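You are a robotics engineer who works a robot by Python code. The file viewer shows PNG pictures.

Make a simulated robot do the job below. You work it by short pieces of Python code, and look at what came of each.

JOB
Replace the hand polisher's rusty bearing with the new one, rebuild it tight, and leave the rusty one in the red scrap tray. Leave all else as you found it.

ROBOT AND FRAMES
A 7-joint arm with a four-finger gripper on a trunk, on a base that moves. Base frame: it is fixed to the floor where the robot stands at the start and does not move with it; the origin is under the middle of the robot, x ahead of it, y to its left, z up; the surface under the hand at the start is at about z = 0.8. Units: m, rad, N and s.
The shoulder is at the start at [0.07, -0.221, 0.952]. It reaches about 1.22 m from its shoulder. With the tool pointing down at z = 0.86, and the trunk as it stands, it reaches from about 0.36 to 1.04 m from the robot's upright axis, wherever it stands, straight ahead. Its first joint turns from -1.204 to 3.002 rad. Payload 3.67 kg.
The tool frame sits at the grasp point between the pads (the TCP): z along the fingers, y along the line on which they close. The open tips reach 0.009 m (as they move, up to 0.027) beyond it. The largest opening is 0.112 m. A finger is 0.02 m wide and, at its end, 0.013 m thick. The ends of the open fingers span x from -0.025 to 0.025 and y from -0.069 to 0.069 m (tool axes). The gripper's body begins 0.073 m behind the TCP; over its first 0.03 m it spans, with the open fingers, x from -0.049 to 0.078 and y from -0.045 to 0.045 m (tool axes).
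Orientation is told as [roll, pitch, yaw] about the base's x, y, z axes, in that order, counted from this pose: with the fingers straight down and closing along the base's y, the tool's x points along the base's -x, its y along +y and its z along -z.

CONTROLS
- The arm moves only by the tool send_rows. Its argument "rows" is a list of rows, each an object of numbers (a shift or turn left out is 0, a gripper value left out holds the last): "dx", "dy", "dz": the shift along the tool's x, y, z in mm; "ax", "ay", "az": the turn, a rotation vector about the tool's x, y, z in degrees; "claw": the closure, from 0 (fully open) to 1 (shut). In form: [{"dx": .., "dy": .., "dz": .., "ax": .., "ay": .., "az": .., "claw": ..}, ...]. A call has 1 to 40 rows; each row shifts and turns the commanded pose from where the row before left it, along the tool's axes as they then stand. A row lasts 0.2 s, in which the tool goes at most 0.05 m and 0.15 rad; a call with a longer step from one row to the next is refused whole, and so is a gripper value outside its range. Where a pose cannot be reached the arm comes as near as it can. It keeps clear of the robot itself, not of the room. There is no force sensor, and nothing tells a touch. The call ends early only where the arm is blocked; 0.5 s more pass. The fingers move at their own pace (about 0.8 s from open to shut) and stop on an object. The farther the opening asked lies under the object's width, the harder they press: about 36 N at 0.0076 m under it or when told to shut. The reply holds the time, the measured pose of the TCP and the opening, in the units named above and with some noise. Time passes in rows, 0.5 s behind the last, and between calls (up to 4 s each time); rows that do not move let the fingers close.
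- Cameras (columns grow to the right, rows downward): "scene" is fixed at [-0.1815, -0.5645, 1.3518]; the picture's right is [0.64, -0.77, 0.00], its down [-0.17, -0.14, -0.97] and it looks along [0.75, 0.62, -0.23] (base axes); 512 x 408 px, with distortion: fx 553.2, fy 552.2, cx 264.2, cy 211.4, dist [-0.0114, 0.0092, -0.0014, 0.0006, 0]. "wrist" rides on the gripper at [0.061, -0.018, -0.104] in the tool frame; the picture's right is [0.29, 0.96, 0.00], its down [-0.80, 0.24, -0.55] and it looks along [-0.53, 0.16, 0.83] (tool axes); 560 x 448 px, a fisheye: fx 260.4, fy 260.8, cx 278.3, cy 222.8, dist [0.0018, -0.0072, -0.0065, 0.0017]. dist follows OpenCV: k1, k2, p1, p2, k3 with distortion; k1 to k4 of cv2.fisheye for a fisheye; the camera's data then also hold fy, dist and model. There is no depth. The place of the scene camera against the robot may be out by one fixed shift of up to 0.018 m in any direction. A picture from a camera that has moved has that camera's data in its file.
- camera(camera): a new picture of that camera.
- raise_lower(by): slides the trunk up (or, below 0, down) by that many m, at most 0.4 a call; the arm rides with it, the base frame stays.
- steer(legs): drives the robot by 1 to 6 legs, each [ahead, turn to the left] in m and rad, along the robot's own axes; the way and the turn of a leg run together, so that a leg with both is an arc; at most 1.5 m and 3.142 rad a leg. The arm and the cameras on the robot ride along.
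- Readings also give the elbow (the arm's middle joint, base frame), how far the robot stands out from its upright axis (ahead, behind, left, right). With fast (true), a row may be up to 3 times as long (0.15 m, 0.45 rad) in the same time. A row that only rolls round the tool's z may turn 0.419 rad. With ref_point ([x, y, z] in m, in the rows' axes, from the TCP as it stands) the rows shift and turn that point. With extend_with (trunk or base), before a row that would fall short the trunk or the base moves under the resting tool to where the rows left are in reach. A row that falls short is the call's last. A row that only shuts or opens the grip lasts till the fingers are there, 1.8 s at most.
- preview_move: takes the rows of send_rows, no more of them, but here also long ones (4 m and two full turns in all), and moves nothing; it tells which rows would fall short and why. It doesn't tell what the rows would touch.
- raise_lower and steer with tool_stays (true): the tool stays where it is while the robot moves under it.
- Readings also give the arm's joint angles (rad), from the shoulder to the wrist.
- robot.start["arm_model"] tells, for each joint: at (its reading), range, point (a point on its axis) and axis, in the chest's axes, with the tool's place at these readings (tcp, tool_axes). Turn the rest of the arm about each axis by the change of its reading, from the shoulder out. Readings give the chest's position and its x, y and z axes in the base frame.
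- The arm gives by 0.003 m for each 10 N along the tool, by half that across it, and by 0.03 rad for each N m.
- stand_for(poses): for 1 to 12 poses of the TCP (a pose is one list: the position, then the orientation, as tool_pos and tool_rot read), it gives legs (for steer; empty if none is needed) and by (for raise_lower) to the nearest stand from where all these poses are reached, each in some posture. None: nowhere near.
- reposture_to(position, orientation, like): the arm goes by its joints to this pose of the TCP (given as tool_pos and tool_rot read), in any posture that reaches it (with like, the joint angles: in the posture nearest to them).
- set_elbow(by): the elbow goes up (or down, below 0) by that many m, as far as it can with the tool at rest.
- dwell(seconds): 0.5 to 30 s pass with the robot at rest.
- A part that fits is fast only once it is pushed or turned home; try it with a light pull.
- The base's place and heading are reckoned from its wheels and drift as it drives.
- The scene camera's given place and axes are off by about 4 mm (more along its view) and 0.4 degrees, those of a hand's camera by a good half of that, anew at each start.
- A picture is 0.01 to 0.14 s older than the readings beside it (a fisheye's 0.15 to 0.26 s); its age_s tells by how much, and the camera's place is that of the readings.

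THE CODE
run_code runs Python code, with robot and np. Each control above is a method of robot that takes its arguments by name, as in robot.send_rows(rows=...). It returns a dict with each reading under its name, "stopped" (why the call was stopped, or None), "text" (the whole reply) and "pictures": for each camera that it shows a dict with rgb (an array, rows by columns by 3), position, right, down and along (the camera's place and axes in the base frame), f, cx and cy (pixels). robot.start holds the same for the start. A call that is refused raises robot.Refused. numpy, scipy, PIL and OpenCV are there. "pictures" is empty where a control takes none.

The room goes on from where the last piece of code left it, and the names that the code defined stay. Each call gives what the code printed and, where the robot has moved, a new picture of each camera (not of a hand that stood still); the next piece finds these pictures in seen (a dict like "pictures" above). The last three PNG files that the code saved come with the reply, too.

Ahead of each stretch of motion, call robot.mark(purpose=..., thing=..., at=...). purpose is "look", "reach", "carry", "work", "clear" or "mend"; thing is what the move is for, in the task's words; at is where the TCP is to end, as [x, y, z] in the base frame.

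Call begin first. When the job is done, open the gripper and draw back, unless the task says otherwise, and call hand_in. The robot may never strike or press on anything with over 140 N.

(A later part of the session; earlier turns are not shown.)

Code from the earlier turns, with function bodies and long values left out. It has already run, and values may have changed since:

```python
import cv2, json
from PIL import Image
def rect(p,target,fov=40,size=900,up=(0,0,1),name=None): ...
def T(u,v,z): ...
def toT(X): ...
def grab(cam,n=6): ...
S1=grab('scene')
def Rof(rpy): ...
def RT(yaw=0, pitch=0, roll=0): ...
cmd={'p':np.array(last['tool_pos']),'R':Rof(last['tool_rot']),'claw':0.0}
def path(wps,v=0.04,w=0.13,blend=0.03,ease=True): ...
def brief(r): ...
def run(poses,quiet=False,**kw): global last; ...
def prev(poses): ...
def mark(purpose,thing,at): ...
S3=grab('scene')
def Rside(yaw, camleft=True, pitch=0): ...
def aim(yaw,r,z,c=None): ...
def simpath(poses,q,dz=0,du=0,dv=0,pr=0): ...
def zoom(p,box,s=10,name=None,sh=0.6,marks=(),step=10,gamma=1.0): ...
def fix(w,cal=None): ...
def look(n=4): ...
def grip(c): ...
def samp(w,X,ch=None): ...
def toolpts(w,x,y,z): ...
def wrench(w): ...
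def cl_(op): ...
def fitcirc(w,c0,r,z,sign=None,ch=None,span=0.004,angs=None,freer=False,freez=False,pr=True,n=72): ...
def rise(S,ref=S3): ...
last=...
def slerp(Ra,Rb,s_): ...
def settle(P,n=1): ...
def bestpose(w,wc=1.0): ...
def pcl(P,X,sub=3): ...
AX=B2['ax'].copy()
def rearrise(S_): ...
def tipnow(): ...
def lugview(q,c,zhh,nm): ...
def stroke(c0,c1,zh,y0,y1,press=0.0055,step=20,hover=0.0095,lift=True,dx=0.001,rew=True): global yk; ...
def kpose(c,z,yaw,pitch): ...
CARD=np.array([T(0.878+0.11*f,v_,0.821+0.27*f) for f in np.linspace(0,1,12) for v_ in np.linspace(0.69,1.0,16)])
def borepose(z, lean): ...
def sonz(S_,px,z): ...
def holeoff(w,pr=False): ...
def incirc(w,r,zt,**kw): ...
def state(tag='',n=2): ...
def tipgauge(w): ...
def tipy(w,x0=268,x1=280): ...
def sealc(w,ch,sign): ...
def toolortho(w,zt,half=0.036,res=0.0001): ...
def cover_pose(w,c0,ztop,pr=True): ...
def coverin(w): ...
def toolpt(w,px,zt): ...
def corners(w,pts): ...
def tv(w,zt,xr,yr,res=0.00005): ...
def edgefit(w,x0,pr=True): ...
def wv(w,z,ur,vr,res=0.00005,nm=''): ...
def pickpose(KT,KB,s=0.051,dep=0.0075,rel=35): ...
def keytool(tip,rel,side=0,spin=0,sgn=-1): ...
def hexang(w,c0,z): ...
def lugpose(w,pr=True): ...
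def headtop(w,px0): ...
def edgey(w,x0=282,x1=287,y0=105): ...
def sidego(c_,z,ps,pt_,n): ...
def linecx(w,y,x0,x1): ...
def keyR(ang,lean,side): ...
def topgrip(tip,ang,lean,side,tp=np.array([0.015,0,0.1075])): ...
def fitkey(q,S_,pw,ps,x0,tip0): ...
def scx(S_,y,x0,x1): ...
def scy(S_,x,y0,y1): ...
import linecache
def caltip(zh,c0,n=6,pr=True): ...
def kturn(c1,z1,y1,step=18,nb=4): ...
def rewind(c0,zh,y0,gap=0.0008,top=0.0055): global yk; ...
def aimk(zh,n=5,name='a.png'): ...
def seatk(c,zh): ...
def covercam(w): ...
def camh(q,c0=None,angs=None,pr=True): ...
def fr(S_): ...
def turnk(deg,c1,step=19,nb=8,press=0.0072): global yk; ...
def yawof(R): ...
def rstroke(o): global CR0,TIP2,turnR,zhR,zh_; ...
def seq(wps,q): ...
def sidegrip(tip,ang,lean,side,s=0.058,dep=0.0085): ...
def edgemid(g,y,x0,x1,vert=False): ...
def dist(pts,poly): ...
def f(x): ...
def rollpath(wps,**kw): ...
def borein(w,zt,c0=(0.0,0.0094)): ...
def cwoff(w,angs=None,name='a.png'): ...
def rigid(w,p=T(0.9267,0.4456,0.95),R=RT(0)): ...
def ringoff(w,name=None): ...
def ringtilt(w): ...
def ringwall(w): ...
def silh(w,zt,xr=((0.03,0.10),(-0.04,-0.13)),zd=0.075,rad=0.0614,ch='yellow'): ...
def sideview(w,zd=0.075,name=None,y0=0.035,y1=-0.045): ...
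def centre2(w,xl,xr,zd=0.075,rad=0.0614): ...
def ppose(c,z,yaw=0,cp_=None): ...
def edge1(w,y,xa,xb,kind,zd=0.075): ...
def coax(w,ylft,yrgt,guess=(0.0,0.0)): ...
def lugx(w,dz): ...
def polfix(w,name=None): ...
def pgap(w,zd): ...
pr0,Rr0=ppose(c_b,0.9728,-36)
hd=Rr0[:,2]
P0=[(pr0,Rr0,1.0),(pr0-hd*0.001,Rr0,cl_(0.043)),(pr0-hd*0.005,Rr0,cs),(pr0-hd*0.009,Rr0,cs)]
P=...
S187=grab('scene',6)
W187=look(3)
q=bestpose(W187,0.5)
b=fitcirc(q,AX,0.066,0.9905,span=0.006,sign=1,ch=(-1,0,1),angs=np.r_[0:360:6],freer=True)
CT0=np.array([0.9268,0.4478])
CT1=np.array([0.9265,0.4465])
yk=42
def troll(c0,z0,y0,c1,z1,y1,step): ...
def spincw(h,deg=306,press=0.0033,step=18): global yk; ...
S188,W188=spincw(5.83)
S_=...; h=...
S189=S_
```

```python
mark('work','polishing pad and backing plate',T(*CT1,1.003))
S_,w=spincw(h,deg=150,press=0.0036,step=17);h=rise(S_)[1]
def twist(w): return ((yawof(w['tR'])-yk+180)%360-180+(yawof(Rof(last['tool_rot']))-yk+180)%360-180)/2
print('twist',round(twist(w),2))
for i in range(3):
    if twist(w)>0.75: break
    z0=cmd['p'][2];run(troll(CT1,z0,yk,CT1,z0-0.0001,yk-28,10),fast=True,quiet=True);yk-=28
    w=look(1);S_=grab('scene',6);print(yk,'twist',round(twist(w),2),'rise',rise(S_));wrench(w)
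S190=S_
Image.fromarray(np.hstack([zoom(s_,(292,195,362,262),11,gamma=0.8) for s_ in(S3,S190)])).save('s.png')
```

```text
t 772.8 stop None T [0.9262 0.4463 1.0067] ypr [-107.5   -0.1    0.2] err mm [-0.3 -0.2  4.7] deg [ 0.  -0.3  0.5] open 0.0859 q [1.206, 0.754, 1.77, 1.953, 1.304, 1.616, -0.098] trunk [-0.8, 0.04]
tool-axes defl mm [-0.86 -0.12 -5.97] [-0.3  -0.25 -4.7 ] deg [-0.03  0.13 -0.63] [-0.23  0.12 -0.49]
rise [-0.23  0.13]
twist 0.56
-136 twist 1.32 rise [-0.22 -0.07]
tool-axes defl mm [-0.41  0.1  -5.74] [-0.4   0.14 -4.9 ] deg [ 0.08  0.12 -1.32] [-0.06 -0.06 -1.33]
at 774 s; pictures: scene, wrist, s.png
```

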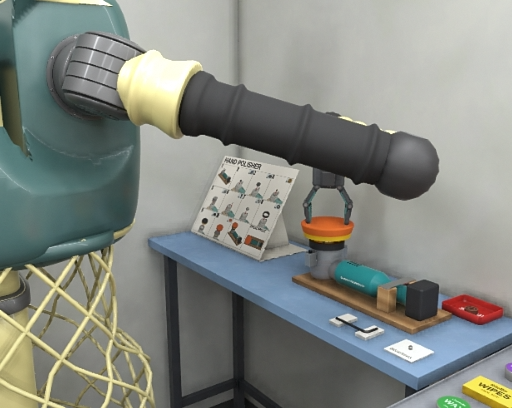

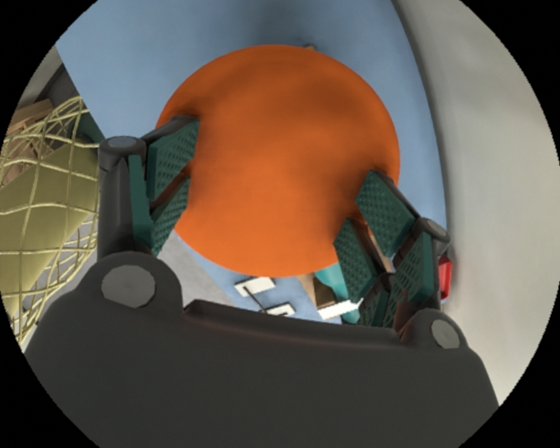

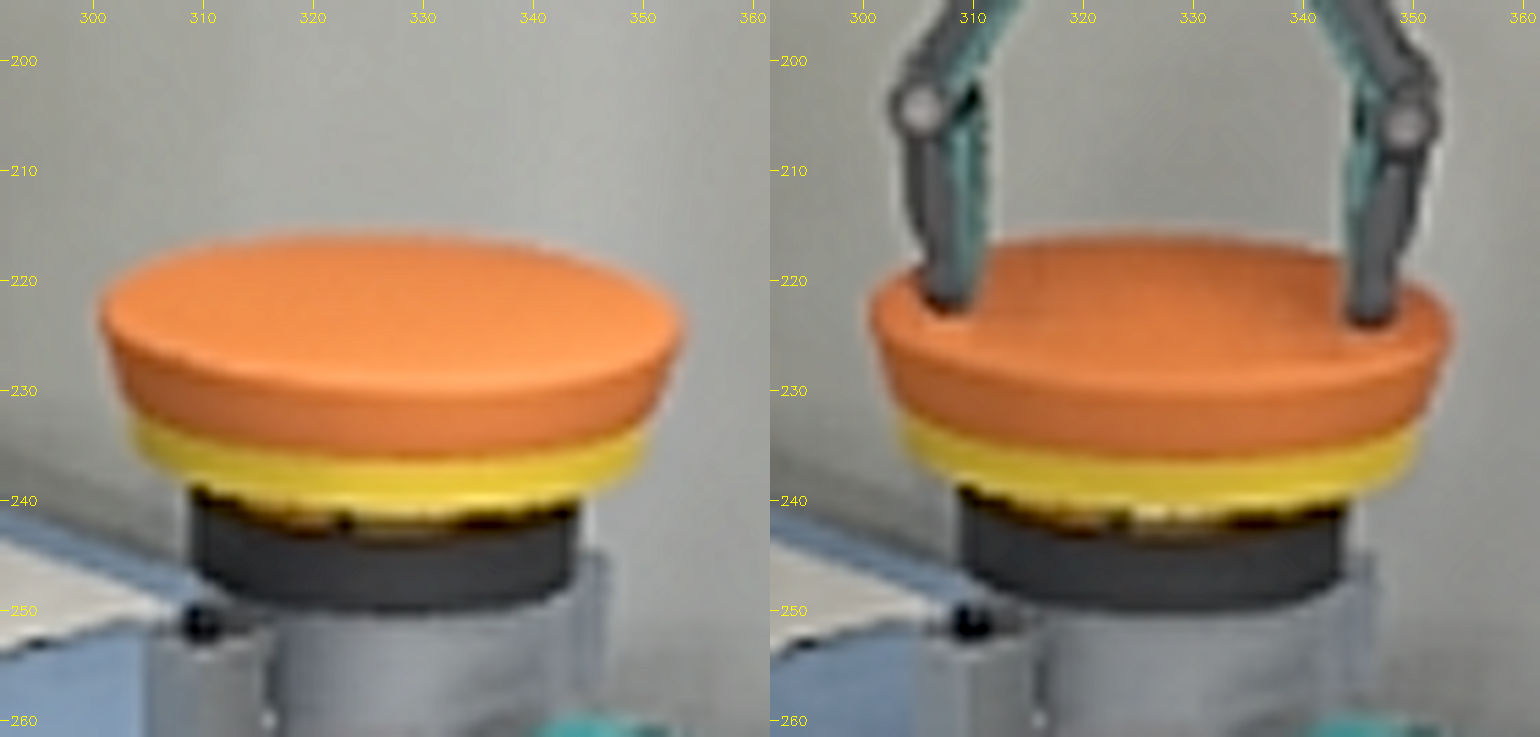

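```python
def syaw(R): z=toT(R[:,2]);return np.degrees(np.arctan2(z[1],z[0]))
for n,c_ in(('W8',0),('W9',0),('W10',10),('W11',20),('W12',30),('W13',55),('W14',68),('W16',68),('W18',68)):
    if n in globals():
        w=fix(globals()[n]);print(n,c_,round(syaw(w['tR'])-c_,2),np.round(w['tR'].T@(T(*AX,w['tp'][2])-w['tp'])*1000,1),round(w['tp'][2],4))
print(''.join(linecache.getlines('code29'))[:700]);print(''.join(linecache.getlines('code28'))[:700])
YS_=35;Rs_=Rside(YS_);Ra_=cmd['R'];zs_=0.9678
CS_=np.array([0.9268,0.4475])
P=path([(T(*CT1,1.022),Ra_,cmd['claw'],0.012),(T(0.895,0.425,1.055),slerp(Ra_,Rs_,0.3),cl_(0.07)),(aim(YS_,0.125,1.04,CS_),slerp(Ra_,Rs_,0.8),cl_(0.055)),(aim(YS_,0.135,0.985,CS_),Rs_,cl_(0.05),0.025),(aim(YS_,0.112,zs_,CS_),Rs_,None,0.015)],v=0.035,w=0.145,blend=0.016)
PLp=np.array([T(AX[0]+r_*np.cos(a_),AX[1]+r_*np.sin(a_),z_) for z_,rr in((0.953,0.0614),(0.966,0.064),(0.985,0.069),(0.988,0.066)) for r_ in(0,0.03,0.05,rr) for a_ in np.linspace(0,6.28,60)])
MO=np.array([T(0.927+0.03*np.cos(a_),v_,0.875+0.03*np.sin(a_)) for v_ in np.linspace(0.2,0.4,11) for a_ in np.linspace(0,3.14,9)])
print(len(P),pcl(P,PLp),min(pcl(P,MO)));r=prev(P);Q,e_=simpath(P+[(aim(a_,0.076,zs_,CS_),Rside(a_),1.0) for a_ in(35,20,5,-10,-25)],np.array(last['joint angles']),pr=4)
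```

```text
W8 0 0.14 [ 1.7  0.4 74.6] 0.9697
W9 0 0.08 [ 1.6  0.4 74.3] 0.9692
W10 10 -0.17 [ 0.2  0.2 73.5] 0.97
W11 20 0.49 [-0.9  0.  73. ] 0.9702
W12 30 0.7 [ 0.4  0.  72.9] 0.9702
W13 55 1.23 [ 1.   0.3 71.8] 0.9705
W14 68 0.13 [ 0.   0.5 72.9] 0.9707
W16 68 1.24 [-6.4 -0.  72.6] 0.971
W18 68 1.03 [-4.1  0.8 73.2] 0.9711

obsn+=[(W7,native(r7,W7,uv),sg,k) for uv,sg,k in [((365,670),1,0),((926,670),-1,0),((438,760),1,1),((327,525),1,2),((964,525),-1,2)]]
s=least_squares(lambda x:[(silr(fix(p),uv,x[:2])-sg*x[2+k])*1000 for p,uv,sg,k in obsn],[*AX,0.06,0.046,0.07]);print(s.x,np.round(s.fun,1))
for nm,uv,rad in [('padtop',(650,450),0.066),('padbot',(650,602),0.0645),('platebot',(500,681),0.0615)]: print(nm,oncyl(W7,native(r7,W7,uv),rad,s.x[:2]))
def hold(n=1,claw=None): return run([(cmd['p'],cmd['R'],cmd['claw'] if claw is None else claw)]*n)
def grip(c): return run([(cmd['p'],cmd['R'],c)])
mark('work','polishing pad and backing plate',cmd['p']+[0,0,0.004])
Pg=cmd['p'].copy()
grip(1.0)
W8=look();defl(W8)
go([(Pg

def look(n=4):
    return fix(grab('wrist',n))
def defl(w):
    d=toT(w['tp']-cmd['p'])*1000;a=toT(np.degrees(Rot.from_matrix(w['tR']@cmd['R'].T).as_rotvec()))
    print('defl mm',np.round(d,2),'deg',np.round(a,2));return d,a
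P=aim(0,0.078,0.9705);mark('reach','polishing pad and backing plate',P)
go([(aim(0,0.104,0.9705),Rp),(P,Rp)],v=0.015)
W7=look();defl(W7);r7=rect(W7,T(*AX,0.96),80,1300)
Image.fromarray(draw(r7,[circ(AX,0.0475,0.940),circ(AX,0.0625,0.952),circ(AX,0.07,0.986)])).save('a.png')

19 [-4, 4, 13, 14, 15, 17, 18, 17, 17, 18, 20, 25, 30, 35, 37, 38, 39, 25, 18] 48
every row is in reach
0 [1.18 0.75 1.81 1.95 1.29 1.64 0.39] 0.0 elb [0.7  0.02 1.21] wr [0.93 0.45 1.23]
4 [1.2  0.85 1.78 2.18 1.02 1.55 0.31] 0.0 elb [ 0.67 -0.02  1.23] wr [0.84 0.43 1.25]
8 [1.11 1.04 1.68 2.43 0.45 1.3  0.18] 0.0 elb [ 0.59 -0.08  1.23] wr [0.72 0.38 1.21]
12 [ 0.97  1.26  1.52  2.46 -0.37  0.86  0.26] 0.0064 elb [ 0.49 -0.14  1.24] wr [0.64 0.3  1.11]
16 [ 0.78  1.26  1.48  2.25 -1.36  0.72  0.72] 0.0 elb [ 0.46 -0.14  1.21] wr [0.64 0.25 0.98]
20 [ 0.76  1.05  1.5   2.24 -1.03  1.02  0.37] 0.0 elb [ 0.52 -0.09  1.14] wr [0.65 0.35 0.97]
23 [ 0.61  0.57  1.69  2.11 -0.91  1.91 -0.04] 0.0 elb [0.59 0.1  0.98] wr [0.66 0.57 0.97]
at 774 s; pictures: scene, wrist
```

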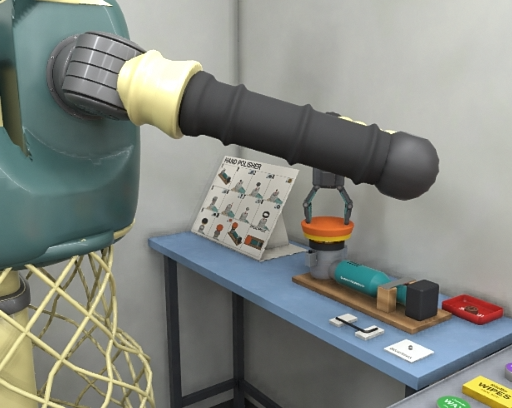

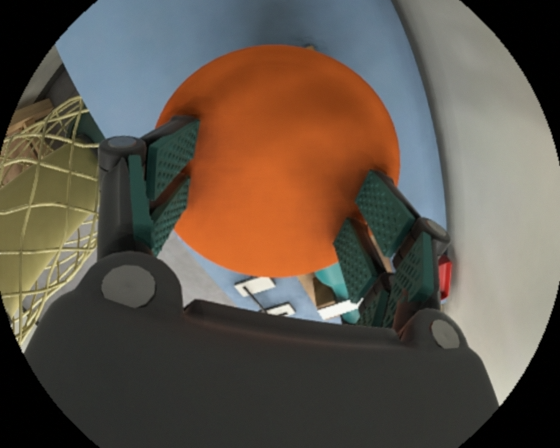

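```python
YS_=30;Rs_=Rside(YS_)
P=path([(T(*CT1,1.022),Ra_,cmd['claw'],0.012),(T(0.90,0.432,1.052),slerp(Ra_,Rs_,0.3),cl_(0.07)),(aim(YS_,0.105,1.04,CS_),slerp(Ra_,Rs_,0.8),cl_(0.055)),(aim(YS_,0.125,0.99,CS_),Rs_,cl_(0.049),0.025),(aim(YS_,0.110,zs_,CS_),Rs_,None,0.015)],v=0.035,w=0.145,blend=0.014)
cl=pcl(P,PLp);print(len(P),cl,min(pcl(P,MO)));r=prev(P)
if 'every row' in r['text'] and min(cl[2:])>=6:
    mark('reach','backing plate',aim(YS_,0.076,0.970,CS_))
    run(settle(P,2));W191=look(4);wrench(W191);sideview(W191,zd=0.11,y0=0.035,y1=-0.07,name='a.png');print(pgap(W191,0.11))
    pl=[edge1(W191,-0.011,0.056,0.066,'y',0.11),edge1(W191,-0.011,-0.066,-0.076,'y',0.11)];print(pl,centre2(W191,*pl,zd=0.11))
```

```text
18 [-4, 4, 13, 14, 14, 14, 13, 10, 10, 10, 12, 14, 18, 20, 22, 29, 23, 16] 51
every row is in reach
t 777.9 stop None T [0.8301 0.3909 0.9683] ypr [-59.5  -0.   90.1] err mm [-1.5 -1.6  0.5] deg [ 0.  -0.1  0.5] open 0.0486 q [0.749, 1.187, 1.506, 2.244, -1.237, 0.801, 0.579] trunk [-0.8, 0.04]
tool-axes defl mm [-2.14  1.69 -1.66] [-0.61  0.5  -2.06] deg [ 0.13  0.59 -0.03] [-0.07  0.5   0.  ]
(np.float64(11.6), np.float64(-15.6), np.float64(-27.2), np.float64(0.0466))
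[np.float64(0.06052896637277905), np.float64(-0.07256913112847449)] [-0.0009  0.1106]
at 778 s; pictures: scene, wrist, a.png
```

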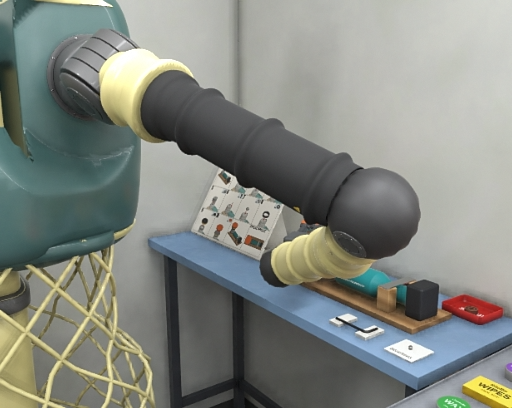

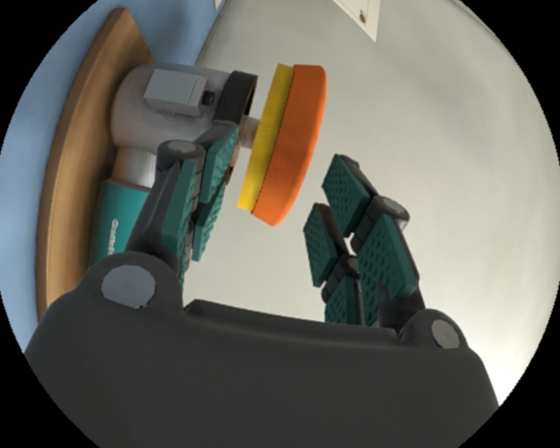

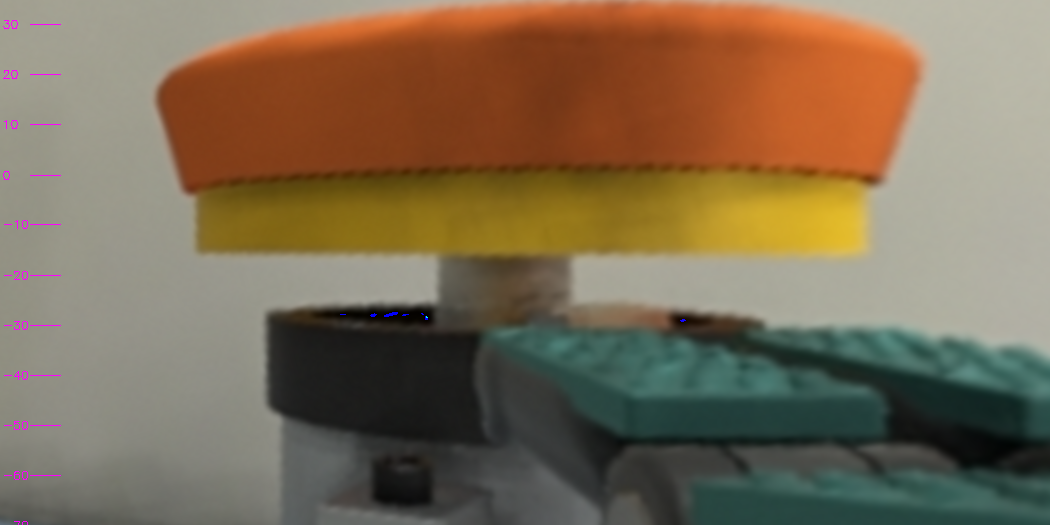

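```python
zs_=0.9698;rg_=0.0758
P=path([(aim(YS_,0.098,zs_,CS_),Rs_,None,0.012),(aim(YS_,rg_,zs_,CS_),Rs_,None,0.010)],blend=0.003)
run(settle(P,1),quiet=True);W192=look(3);wrench(W192)
def platefit(w):
    xs=np.linspace(-0.06,-0.10,401);g=np.mean([samp(w,toolpts(w,xs,np.full_like(xs,-0.011+dy),np.full_like(xs,0.075))) for dy in(-0.002,0,0.002)],0)[:,2];x0=xs[np.argmax(np.gradient(cv2.GaussianBlur(g.reshape(-1,1),(0,0),5).ravel()))]
    return np.round(centre2(w,edge1(w,-0.0115,0.054,0.068,'y'),edge1(w,-0.011,x0+0.005,x0-0.005,'y'))*1000,1)
print(platefit(W192),pgap(W192,0.076))
pf=platefit(W192);gp=pgap(W192,0.076)
if 73.5<pf[1]<80 and abs(gp[1]+17.7)<2.0:
    mark('work','backing plate',aim(-15,rg_,zs_,CS_))
    grip(1.0);W193=look(3);wrench(W193);print(platefit(W193),pgap(W193,0.076));ys_=YS_
    def sidestep(d,n=4):
        global ys_
        wt=np.ones(n);wt[0]=wt[-1]=0.5
        run([(aim(ys_-d*s_,rg_,zs_-0.0003,CS_),Rside(ys_-d*s_),1.0) for s_ in np.cumsum(wt)/wt.sum()],quiet=True);ys_-=d
        w=look(3);print('yaw',ys_,'lag',round((syaw(w['tR'])+syaw(Rof(last['tool_rot'])))/2-ys_,2),platefit(w),pgap(w,0.076)[0],last['opening']);wrench(w);return w
    W194=sidestep(10)
sideview(look(3),y0=0.035,y1=-0.07,name='a.png');
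```

```text
tool-axes defl mm [-1.87  0.99 -0.18] [-0.12  0.6  -1.43] deg [ 0.14  0.54 -0.03] [-0.07  0.5   0.  ]
[-1.  78.9] (np.float64(10.5), np.float64(-17.9), np.float64(-28.4), np.float64(0.0468))
t 784.4 stop None T [0.8597 0.4086 0.9693] ypr [-59.5  -0.   90.1] err mm [-1.4 -1.  -0.5] deg [ 0.  -0.1  0.5] open 0.0352 q [0.789, 1.134, 1.51, 2.208, -1.175, 0.787, 0.55] trunk [-0.8, 0.04]
tool-axes defl mm [-0.86 -0.48 -2.04] [-0.14 -0.5  -1.75] deg [ 0.18  0.58 -0.04] [-0.07  0.5   0.  ]
[-1.2 76.8] (np.float64(10.7), np.float64(-17.6), np.float64(-28.3), np.float64(0.0465))
yaw 20 lag 0.92 [ 0.2 76.8] 10.6 0.0352
tool-axes defl mm [-2.99  0.23 -0.77] [-3.68  0.8  -1.26] deg [ 0.29  0.97 -0.33] [ 0.1   0.88 -0.12]
at 793 s; pictures: scene, wrist, a.png
```

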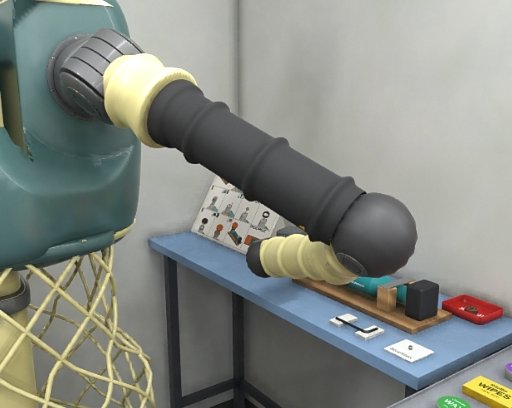

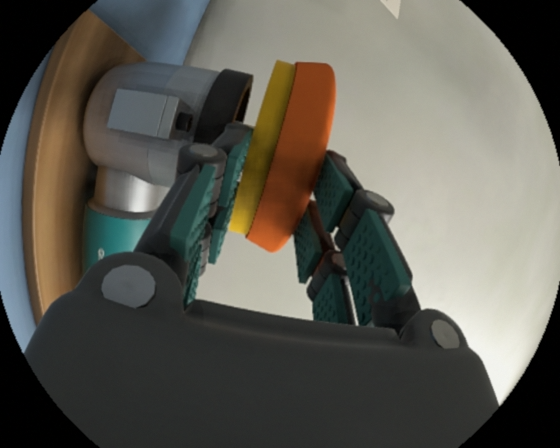

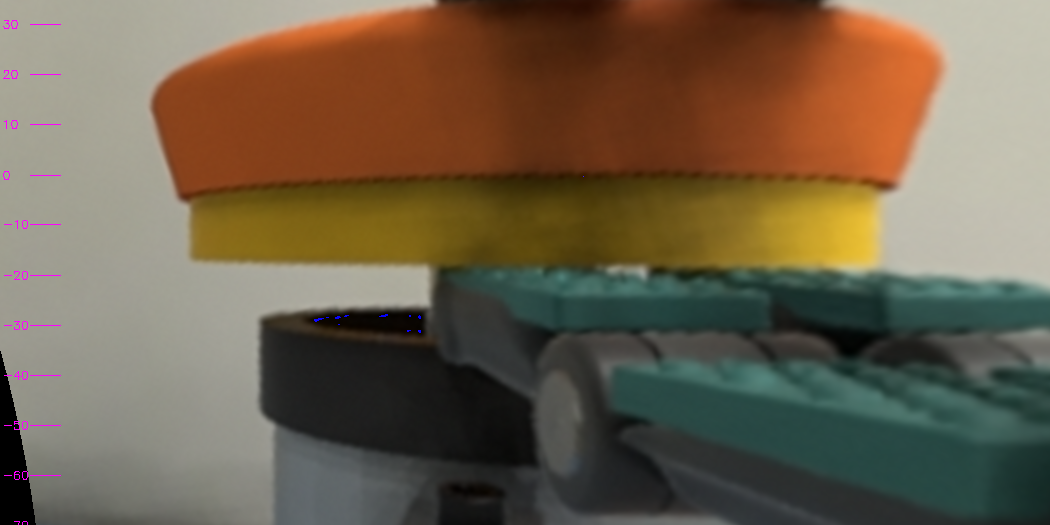

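```python
for i in range(3):
    w=sidestep(11);pf=platefit(w);lag=(syaw(w['tR'])+syaw(Rof(last['tool_rot'])))/2-ys_;dx=(cmd['R'].T@((w['tp']+np.array(last['tool_pos']))/2-cmd['p']))[0]*1000
    if lag>1.8 or dx<-5.5 or pf[0]>2.5: break
W195=w;sideview(W195,y0=0.035,y1=-0.07,name='a.png');brief(last)
```

```text
yaw 9 lag 0.83 [ 3.2 76.6] 10.6 0.0348
tool-axes defl mm [-6.4   1.03 -0.52] [-7.06 -0.5  -2.3 ] deg [ 0.19  0.84 -0.27] [-0.01  0.82 -0.11]
t 796.5 stop None T [0.8508 0.4283 0.969 ] ypr [-80.2   0.1  90. ] err mm [-1.2 -7.3 -0.5] deg [-0.1 -0.   0.8] open 0.0348 q [0.703, 0.965, 1.546, 2.262, -0.944, 1.244, 0.23] trunk [-0.8, 0.04]
at 798 s; pictures: scene, wrist, a.png
```

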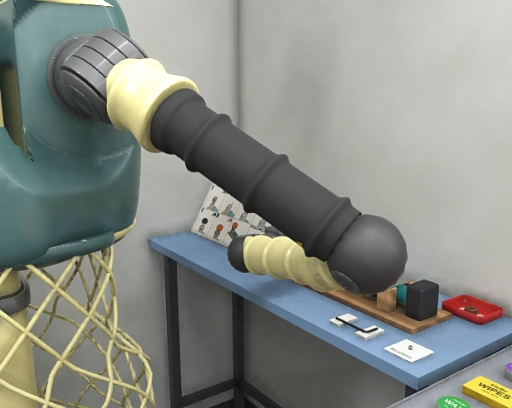

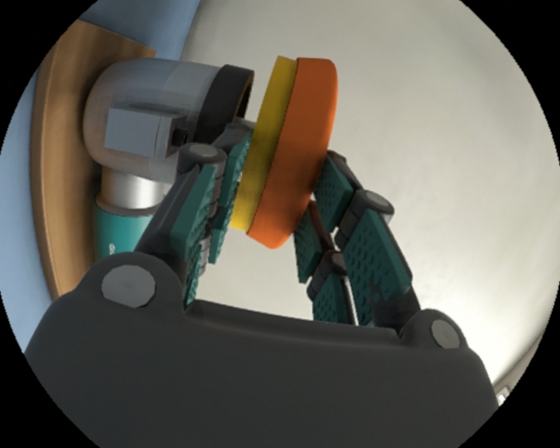

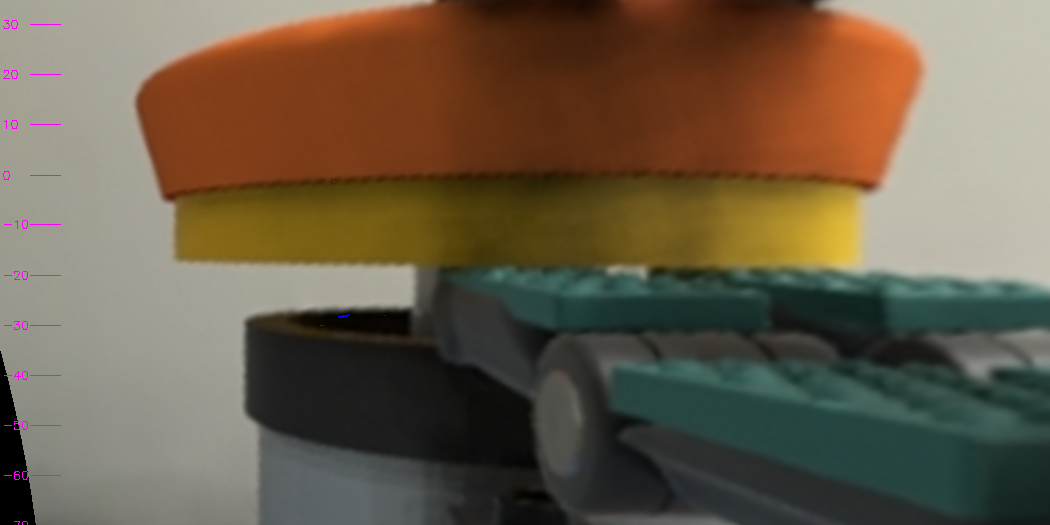

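```python
w=sidestep(7);W196=w;sideview(W196,y0=0.035,y1=-0.07,name='a.png');brief(last)
Image.fromarray(np.hstack([zoom(w_,(220,50,345,260),5,gamma=0.8,sh=0.8) for w_ in(W193,W195,W196)])).save('b.png')
```

```text
yaw 2 lag -0.72 [ 2.4 84.9] 10.5 0.0348
tool-axes defl mm [-9.65  1.49  0.63] [-9.52  0.8  -0.64] deg [-0.01 -0.9  -0.22] [-0.07 -0.55 -0.11]
t 801.3 stop None T [0.8507 0.4353 0.9703] ypr [-88.5   0.1  90.1] err mm [-0.3 -9.5  0.8] deg [-0.1 -0.1 -0.5] open 0.0348 q [0.661, 0.883, 1.587, 2.255, -0.915, 1.417, 0.148] trunk [-0.8, 0.04]
at 803 s; pictures: scene, wrist, a.png, b.png
```

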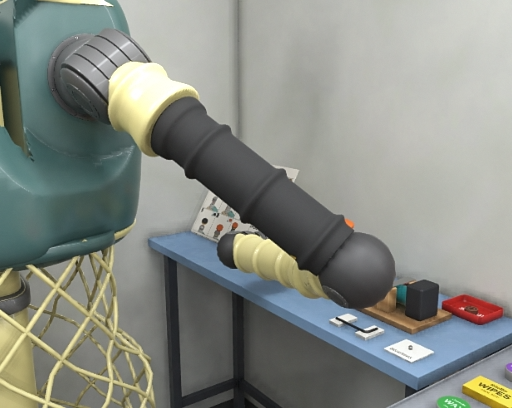

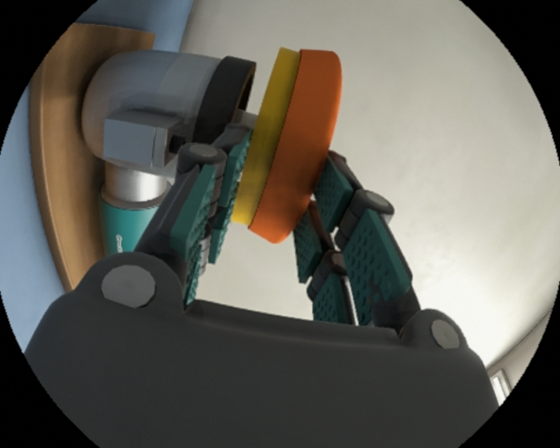

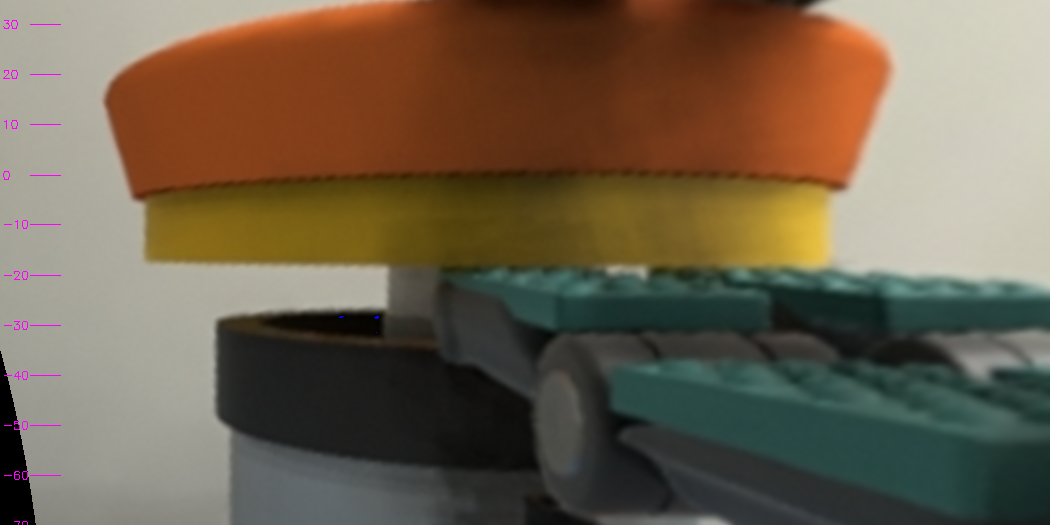

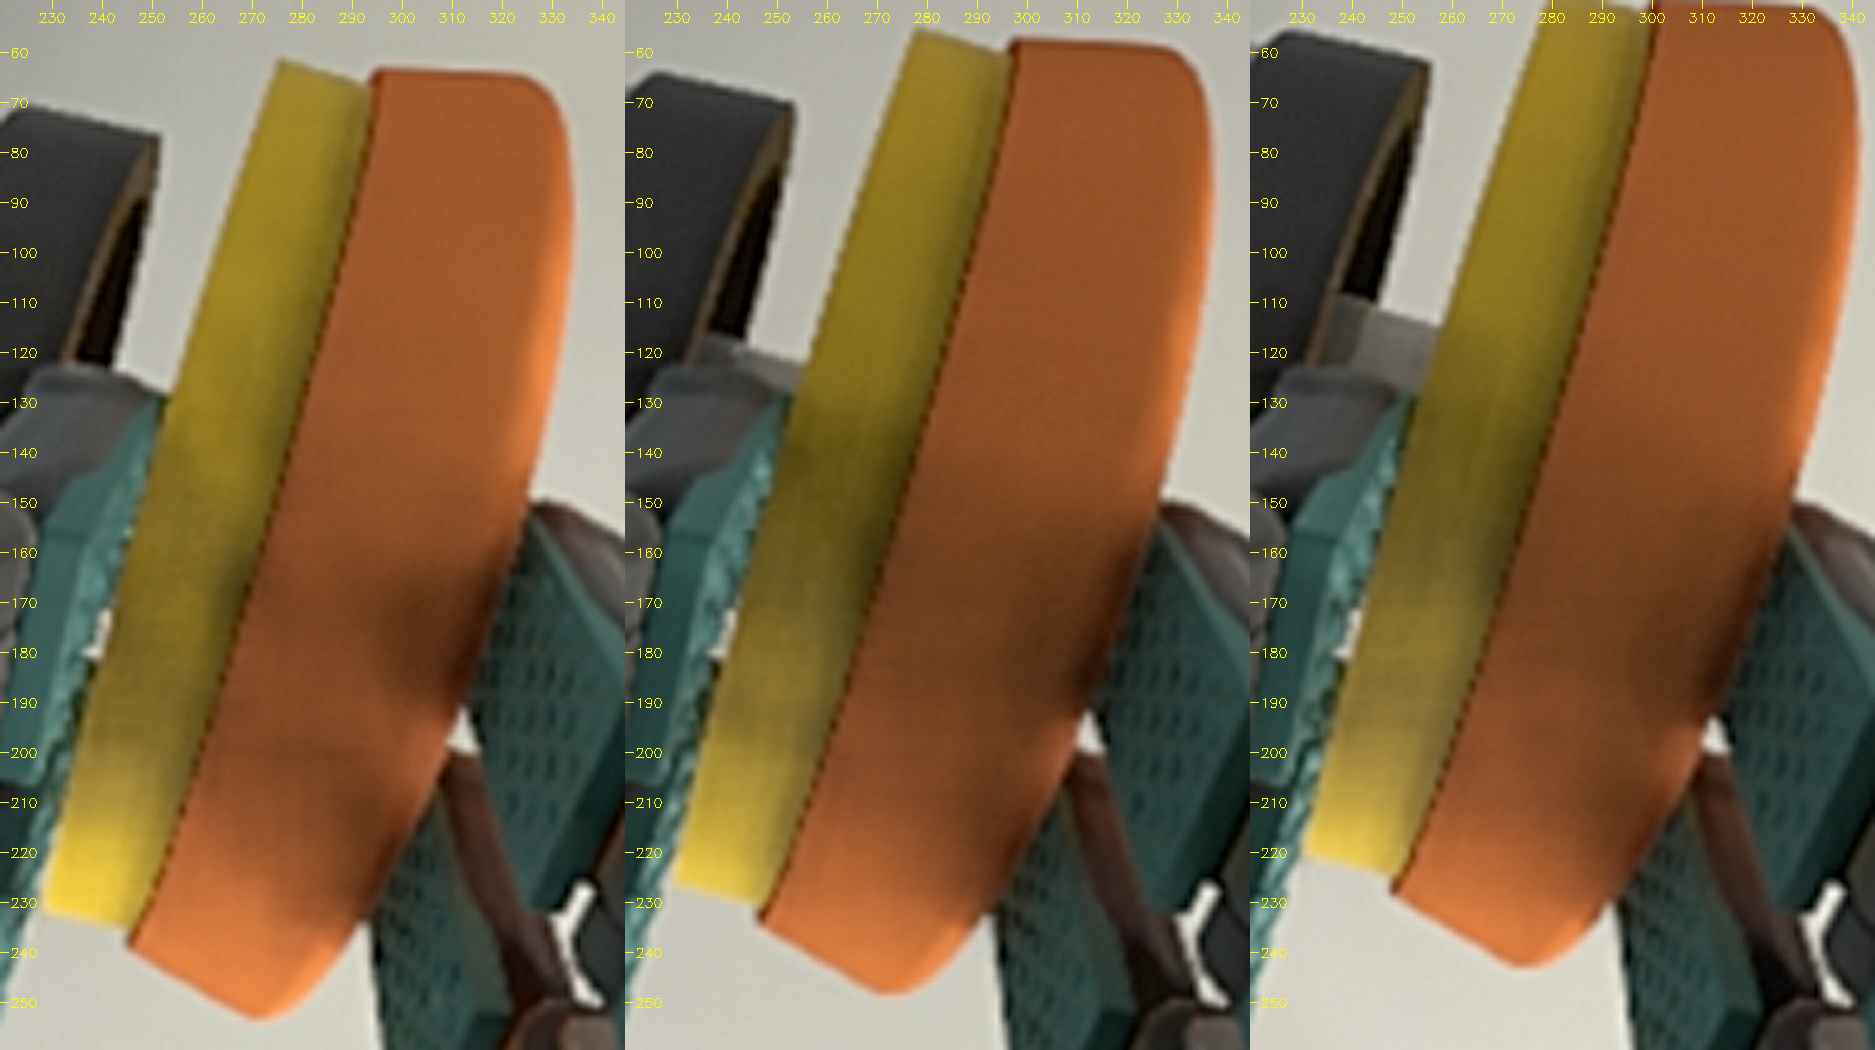

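```python
pc,Rc=cmd['p'],cmd['R'];pu=pc-Rc[:,0]*0.0068+[0,0,0.0003];Ru=Rside(ys_-0.6);hd=Ru[:,2];cs=cl_(0.049)
pe=T(0.70,0.53,1.03);Re=Rside(-20,pitch=15)
mark('clear','backing plate',pe)
P0=[((pc+pu)/2,Rc,1.0),(pu,Ru,1.0),(pu-hd*0.0005,Ru,cl_(0.043)),(pu-hd*0.004,Ru,cs),(pu-hd*0.009,Ru,cs)]
sv=dict(cmd);cmd.update(p=P0[-1][0],R=Ru,claw=cs)
P=path([(pu-hd*0.045,Ru,cs,0.016),(pu-hd*0.085+[0,0,0.015],slerp(Ru,Re,0.25),cl_(0.07)),(pe,Re,0.0)],v=0.032,blend=0.015);cl=pcl(P,PLp);cmd.update(sv);print(cl,min(pcl(P,CARD)));r=prev(P0+P)
if 'every row' in r['text']:
    run(settle(P0+P,2));W197=look(6);S197=grab('scene',12);print(rise(S197))
    Image.fromarray(np.vstack([zoom(s_,(270,195,510,375),5,gamma=0.9,step=20) for s_ in(S1,S197)])).save('a.png')
    Image.fromarray(np.hstack([zoom(s_,(292,205,362,282),11,gamma=0.8) for s_ in(S3,S197)])).save('s.png')
    rect(W197,T(*AX,0.93),42,1000,name='b.png')
```

```text
[6, 8, 20, 41, 70, 95, 119, 145, 169] 222
every row is in reach
t 807.6 stop None T [0.697  0.5266 1.0291] ypr [-109.6   -0.    74.8] err mm [-3.  -3.4 -0.9] deg [0.1 0.2 0.4] open 0.112 q [0.272, 0.426, 1.834, 2.461, -1.047, 1.96, -0.445] trunk [-0.8, 0.04]
[ 0.17 -0.02]
at 808 s; pictures: scene, wrist, a.png, s.png, b.png
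```

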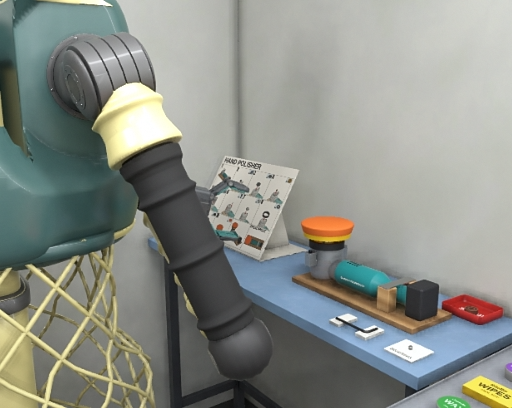

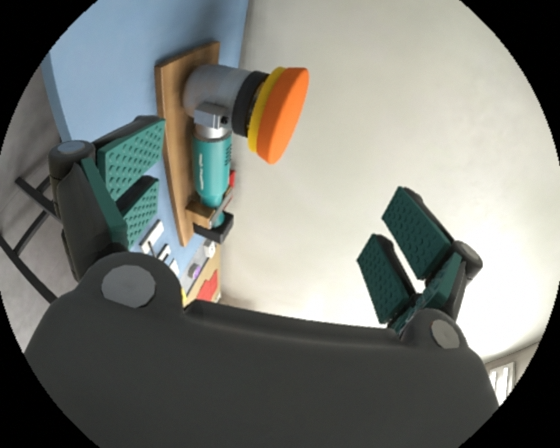

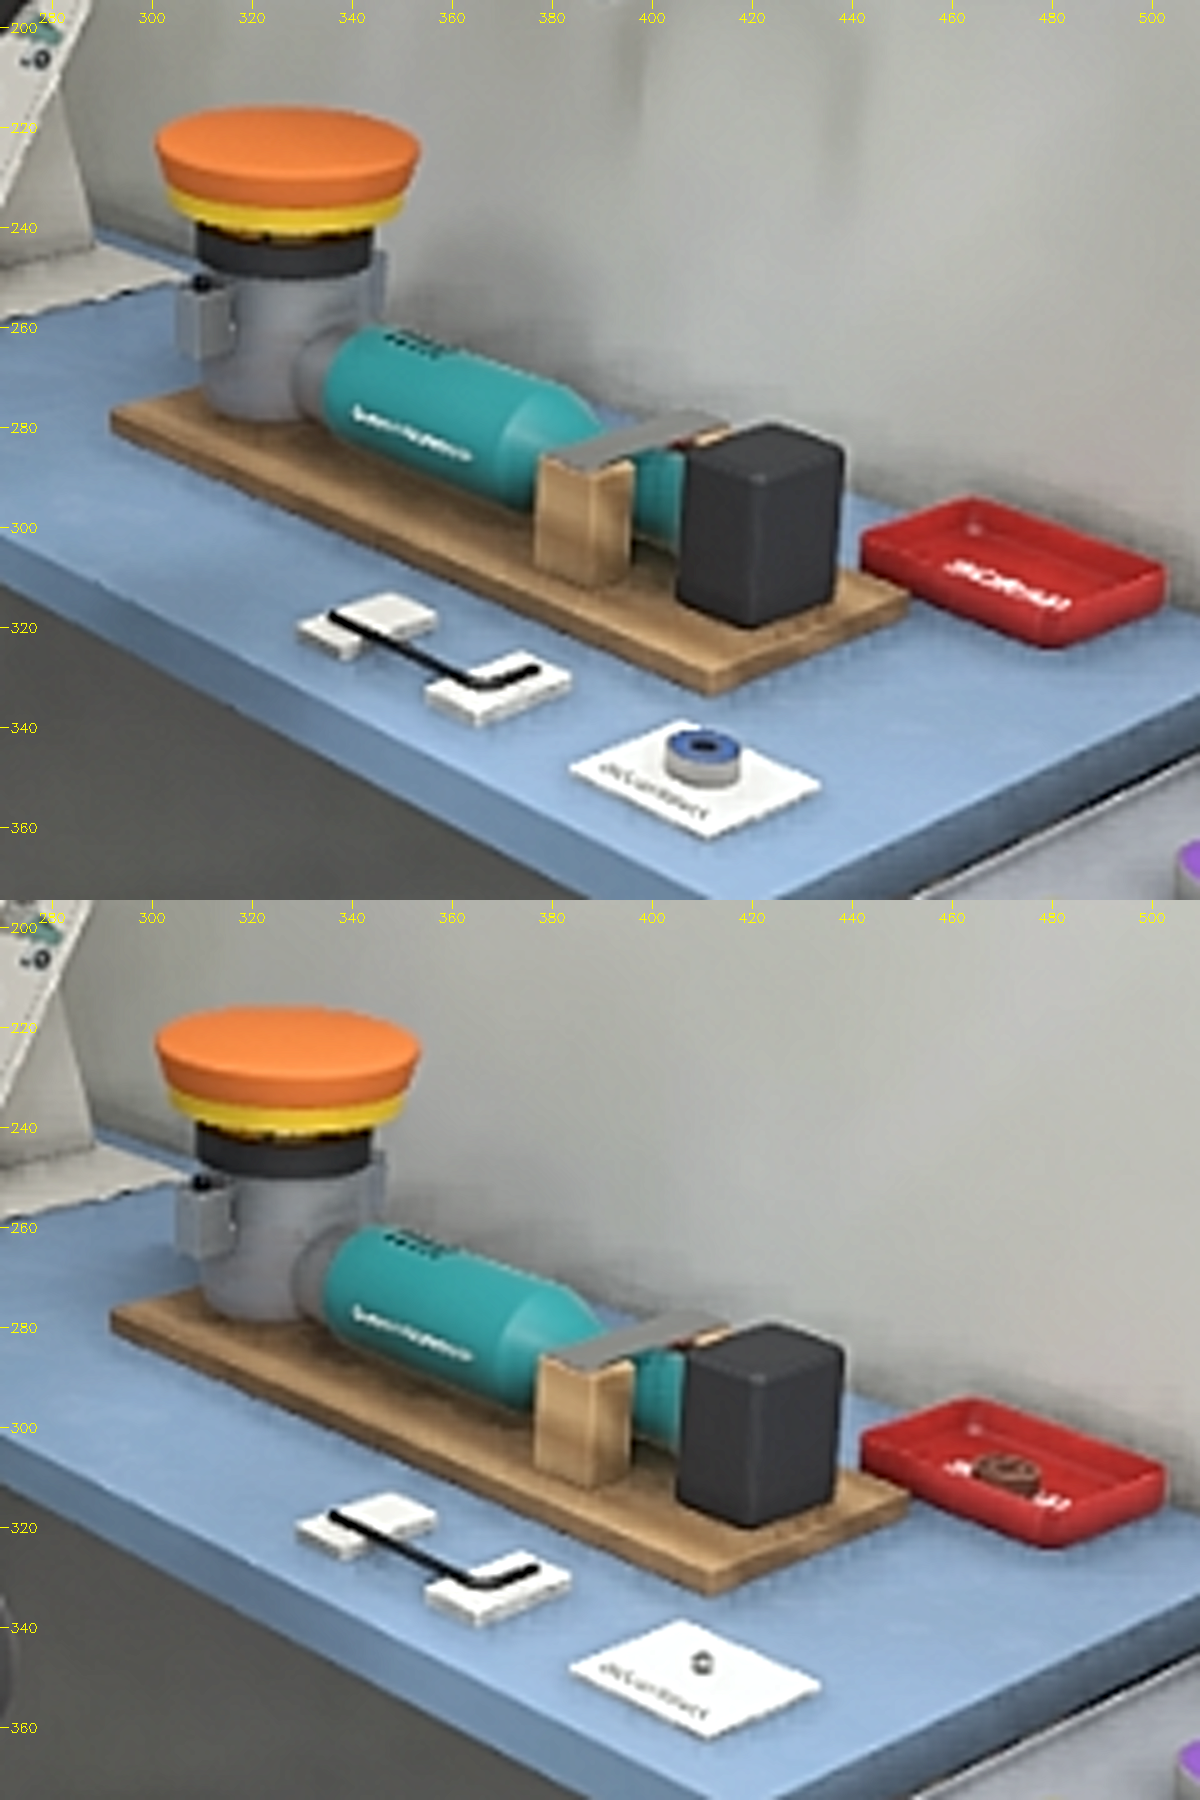

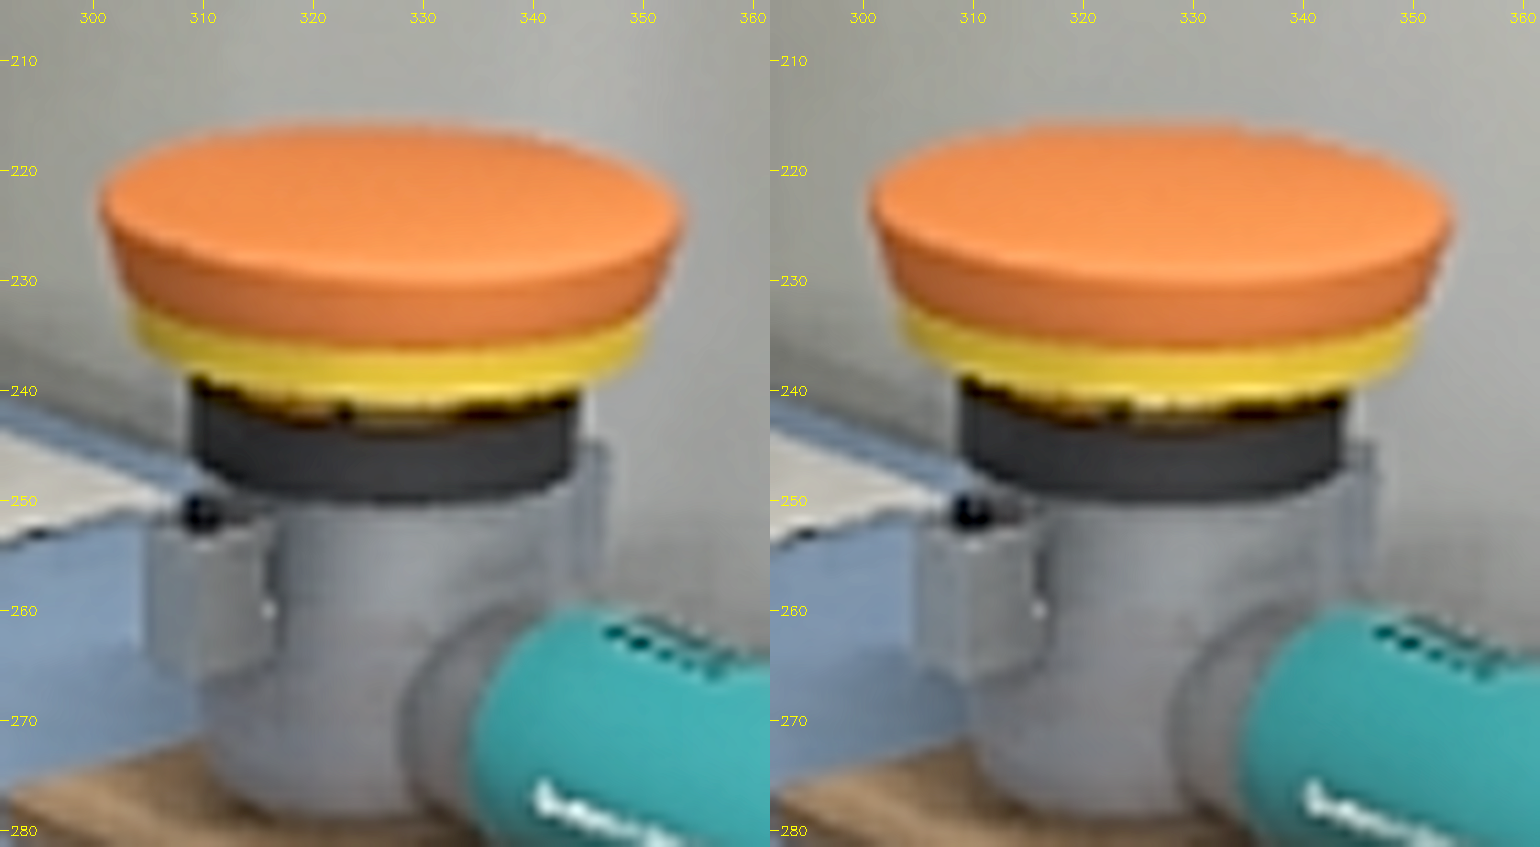

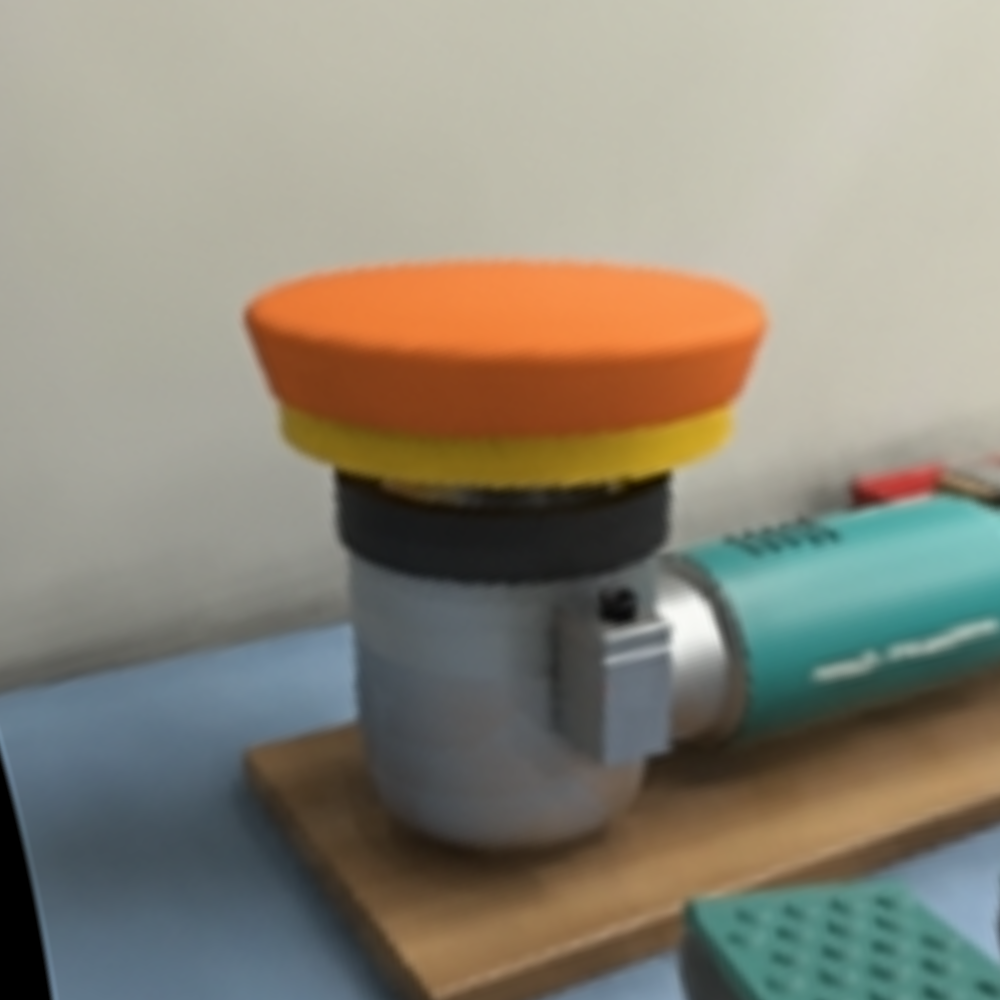

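```python
S0=robot.start['pictures']['scene']
Image.fromarray(np.hstack([cv2.resize(s_['rgb'],None,fx=1.8,fy=1.8,interpolation=cv2.INTER_CUBIC) for s_ in(S0,S197)])).save('a.png')
Xc=T(0.925,0.83,0.94);best=[]
for n,w in list(globals().items()):
    if isinstance(w,dict) and 'rgb' in w and 'along' in w and w['rgb'].shape[:2]==(448,560) and n.startswith('W'):
        d=Xc-np.array(w['position']);D=np.linalg.norm(d);c_=d@np.array(w['along'])/D;f_=-(toT(d)@np.array([-0.93,0,0.37]))/D
        if c_>0.75 and f_>0.55: best.append((round(D/f_,3),n))
best.sort();print(best[:6])
if best:
    w=globals()[best[0][1]];D=np.linalg.norm(Xc-np.array(w['position']));rect(w,Xc,np.degrees(2*np.arctan(0.19/D)),1300,name='b.png')
zoom(S197,(380,325,440,370),16,'c.png');
```

```text
[(np.float64(0.337), 'W66'), (np.float64(0.377), 'W3')]
at 808 s; pictures: a.png, b.png, c.png
```

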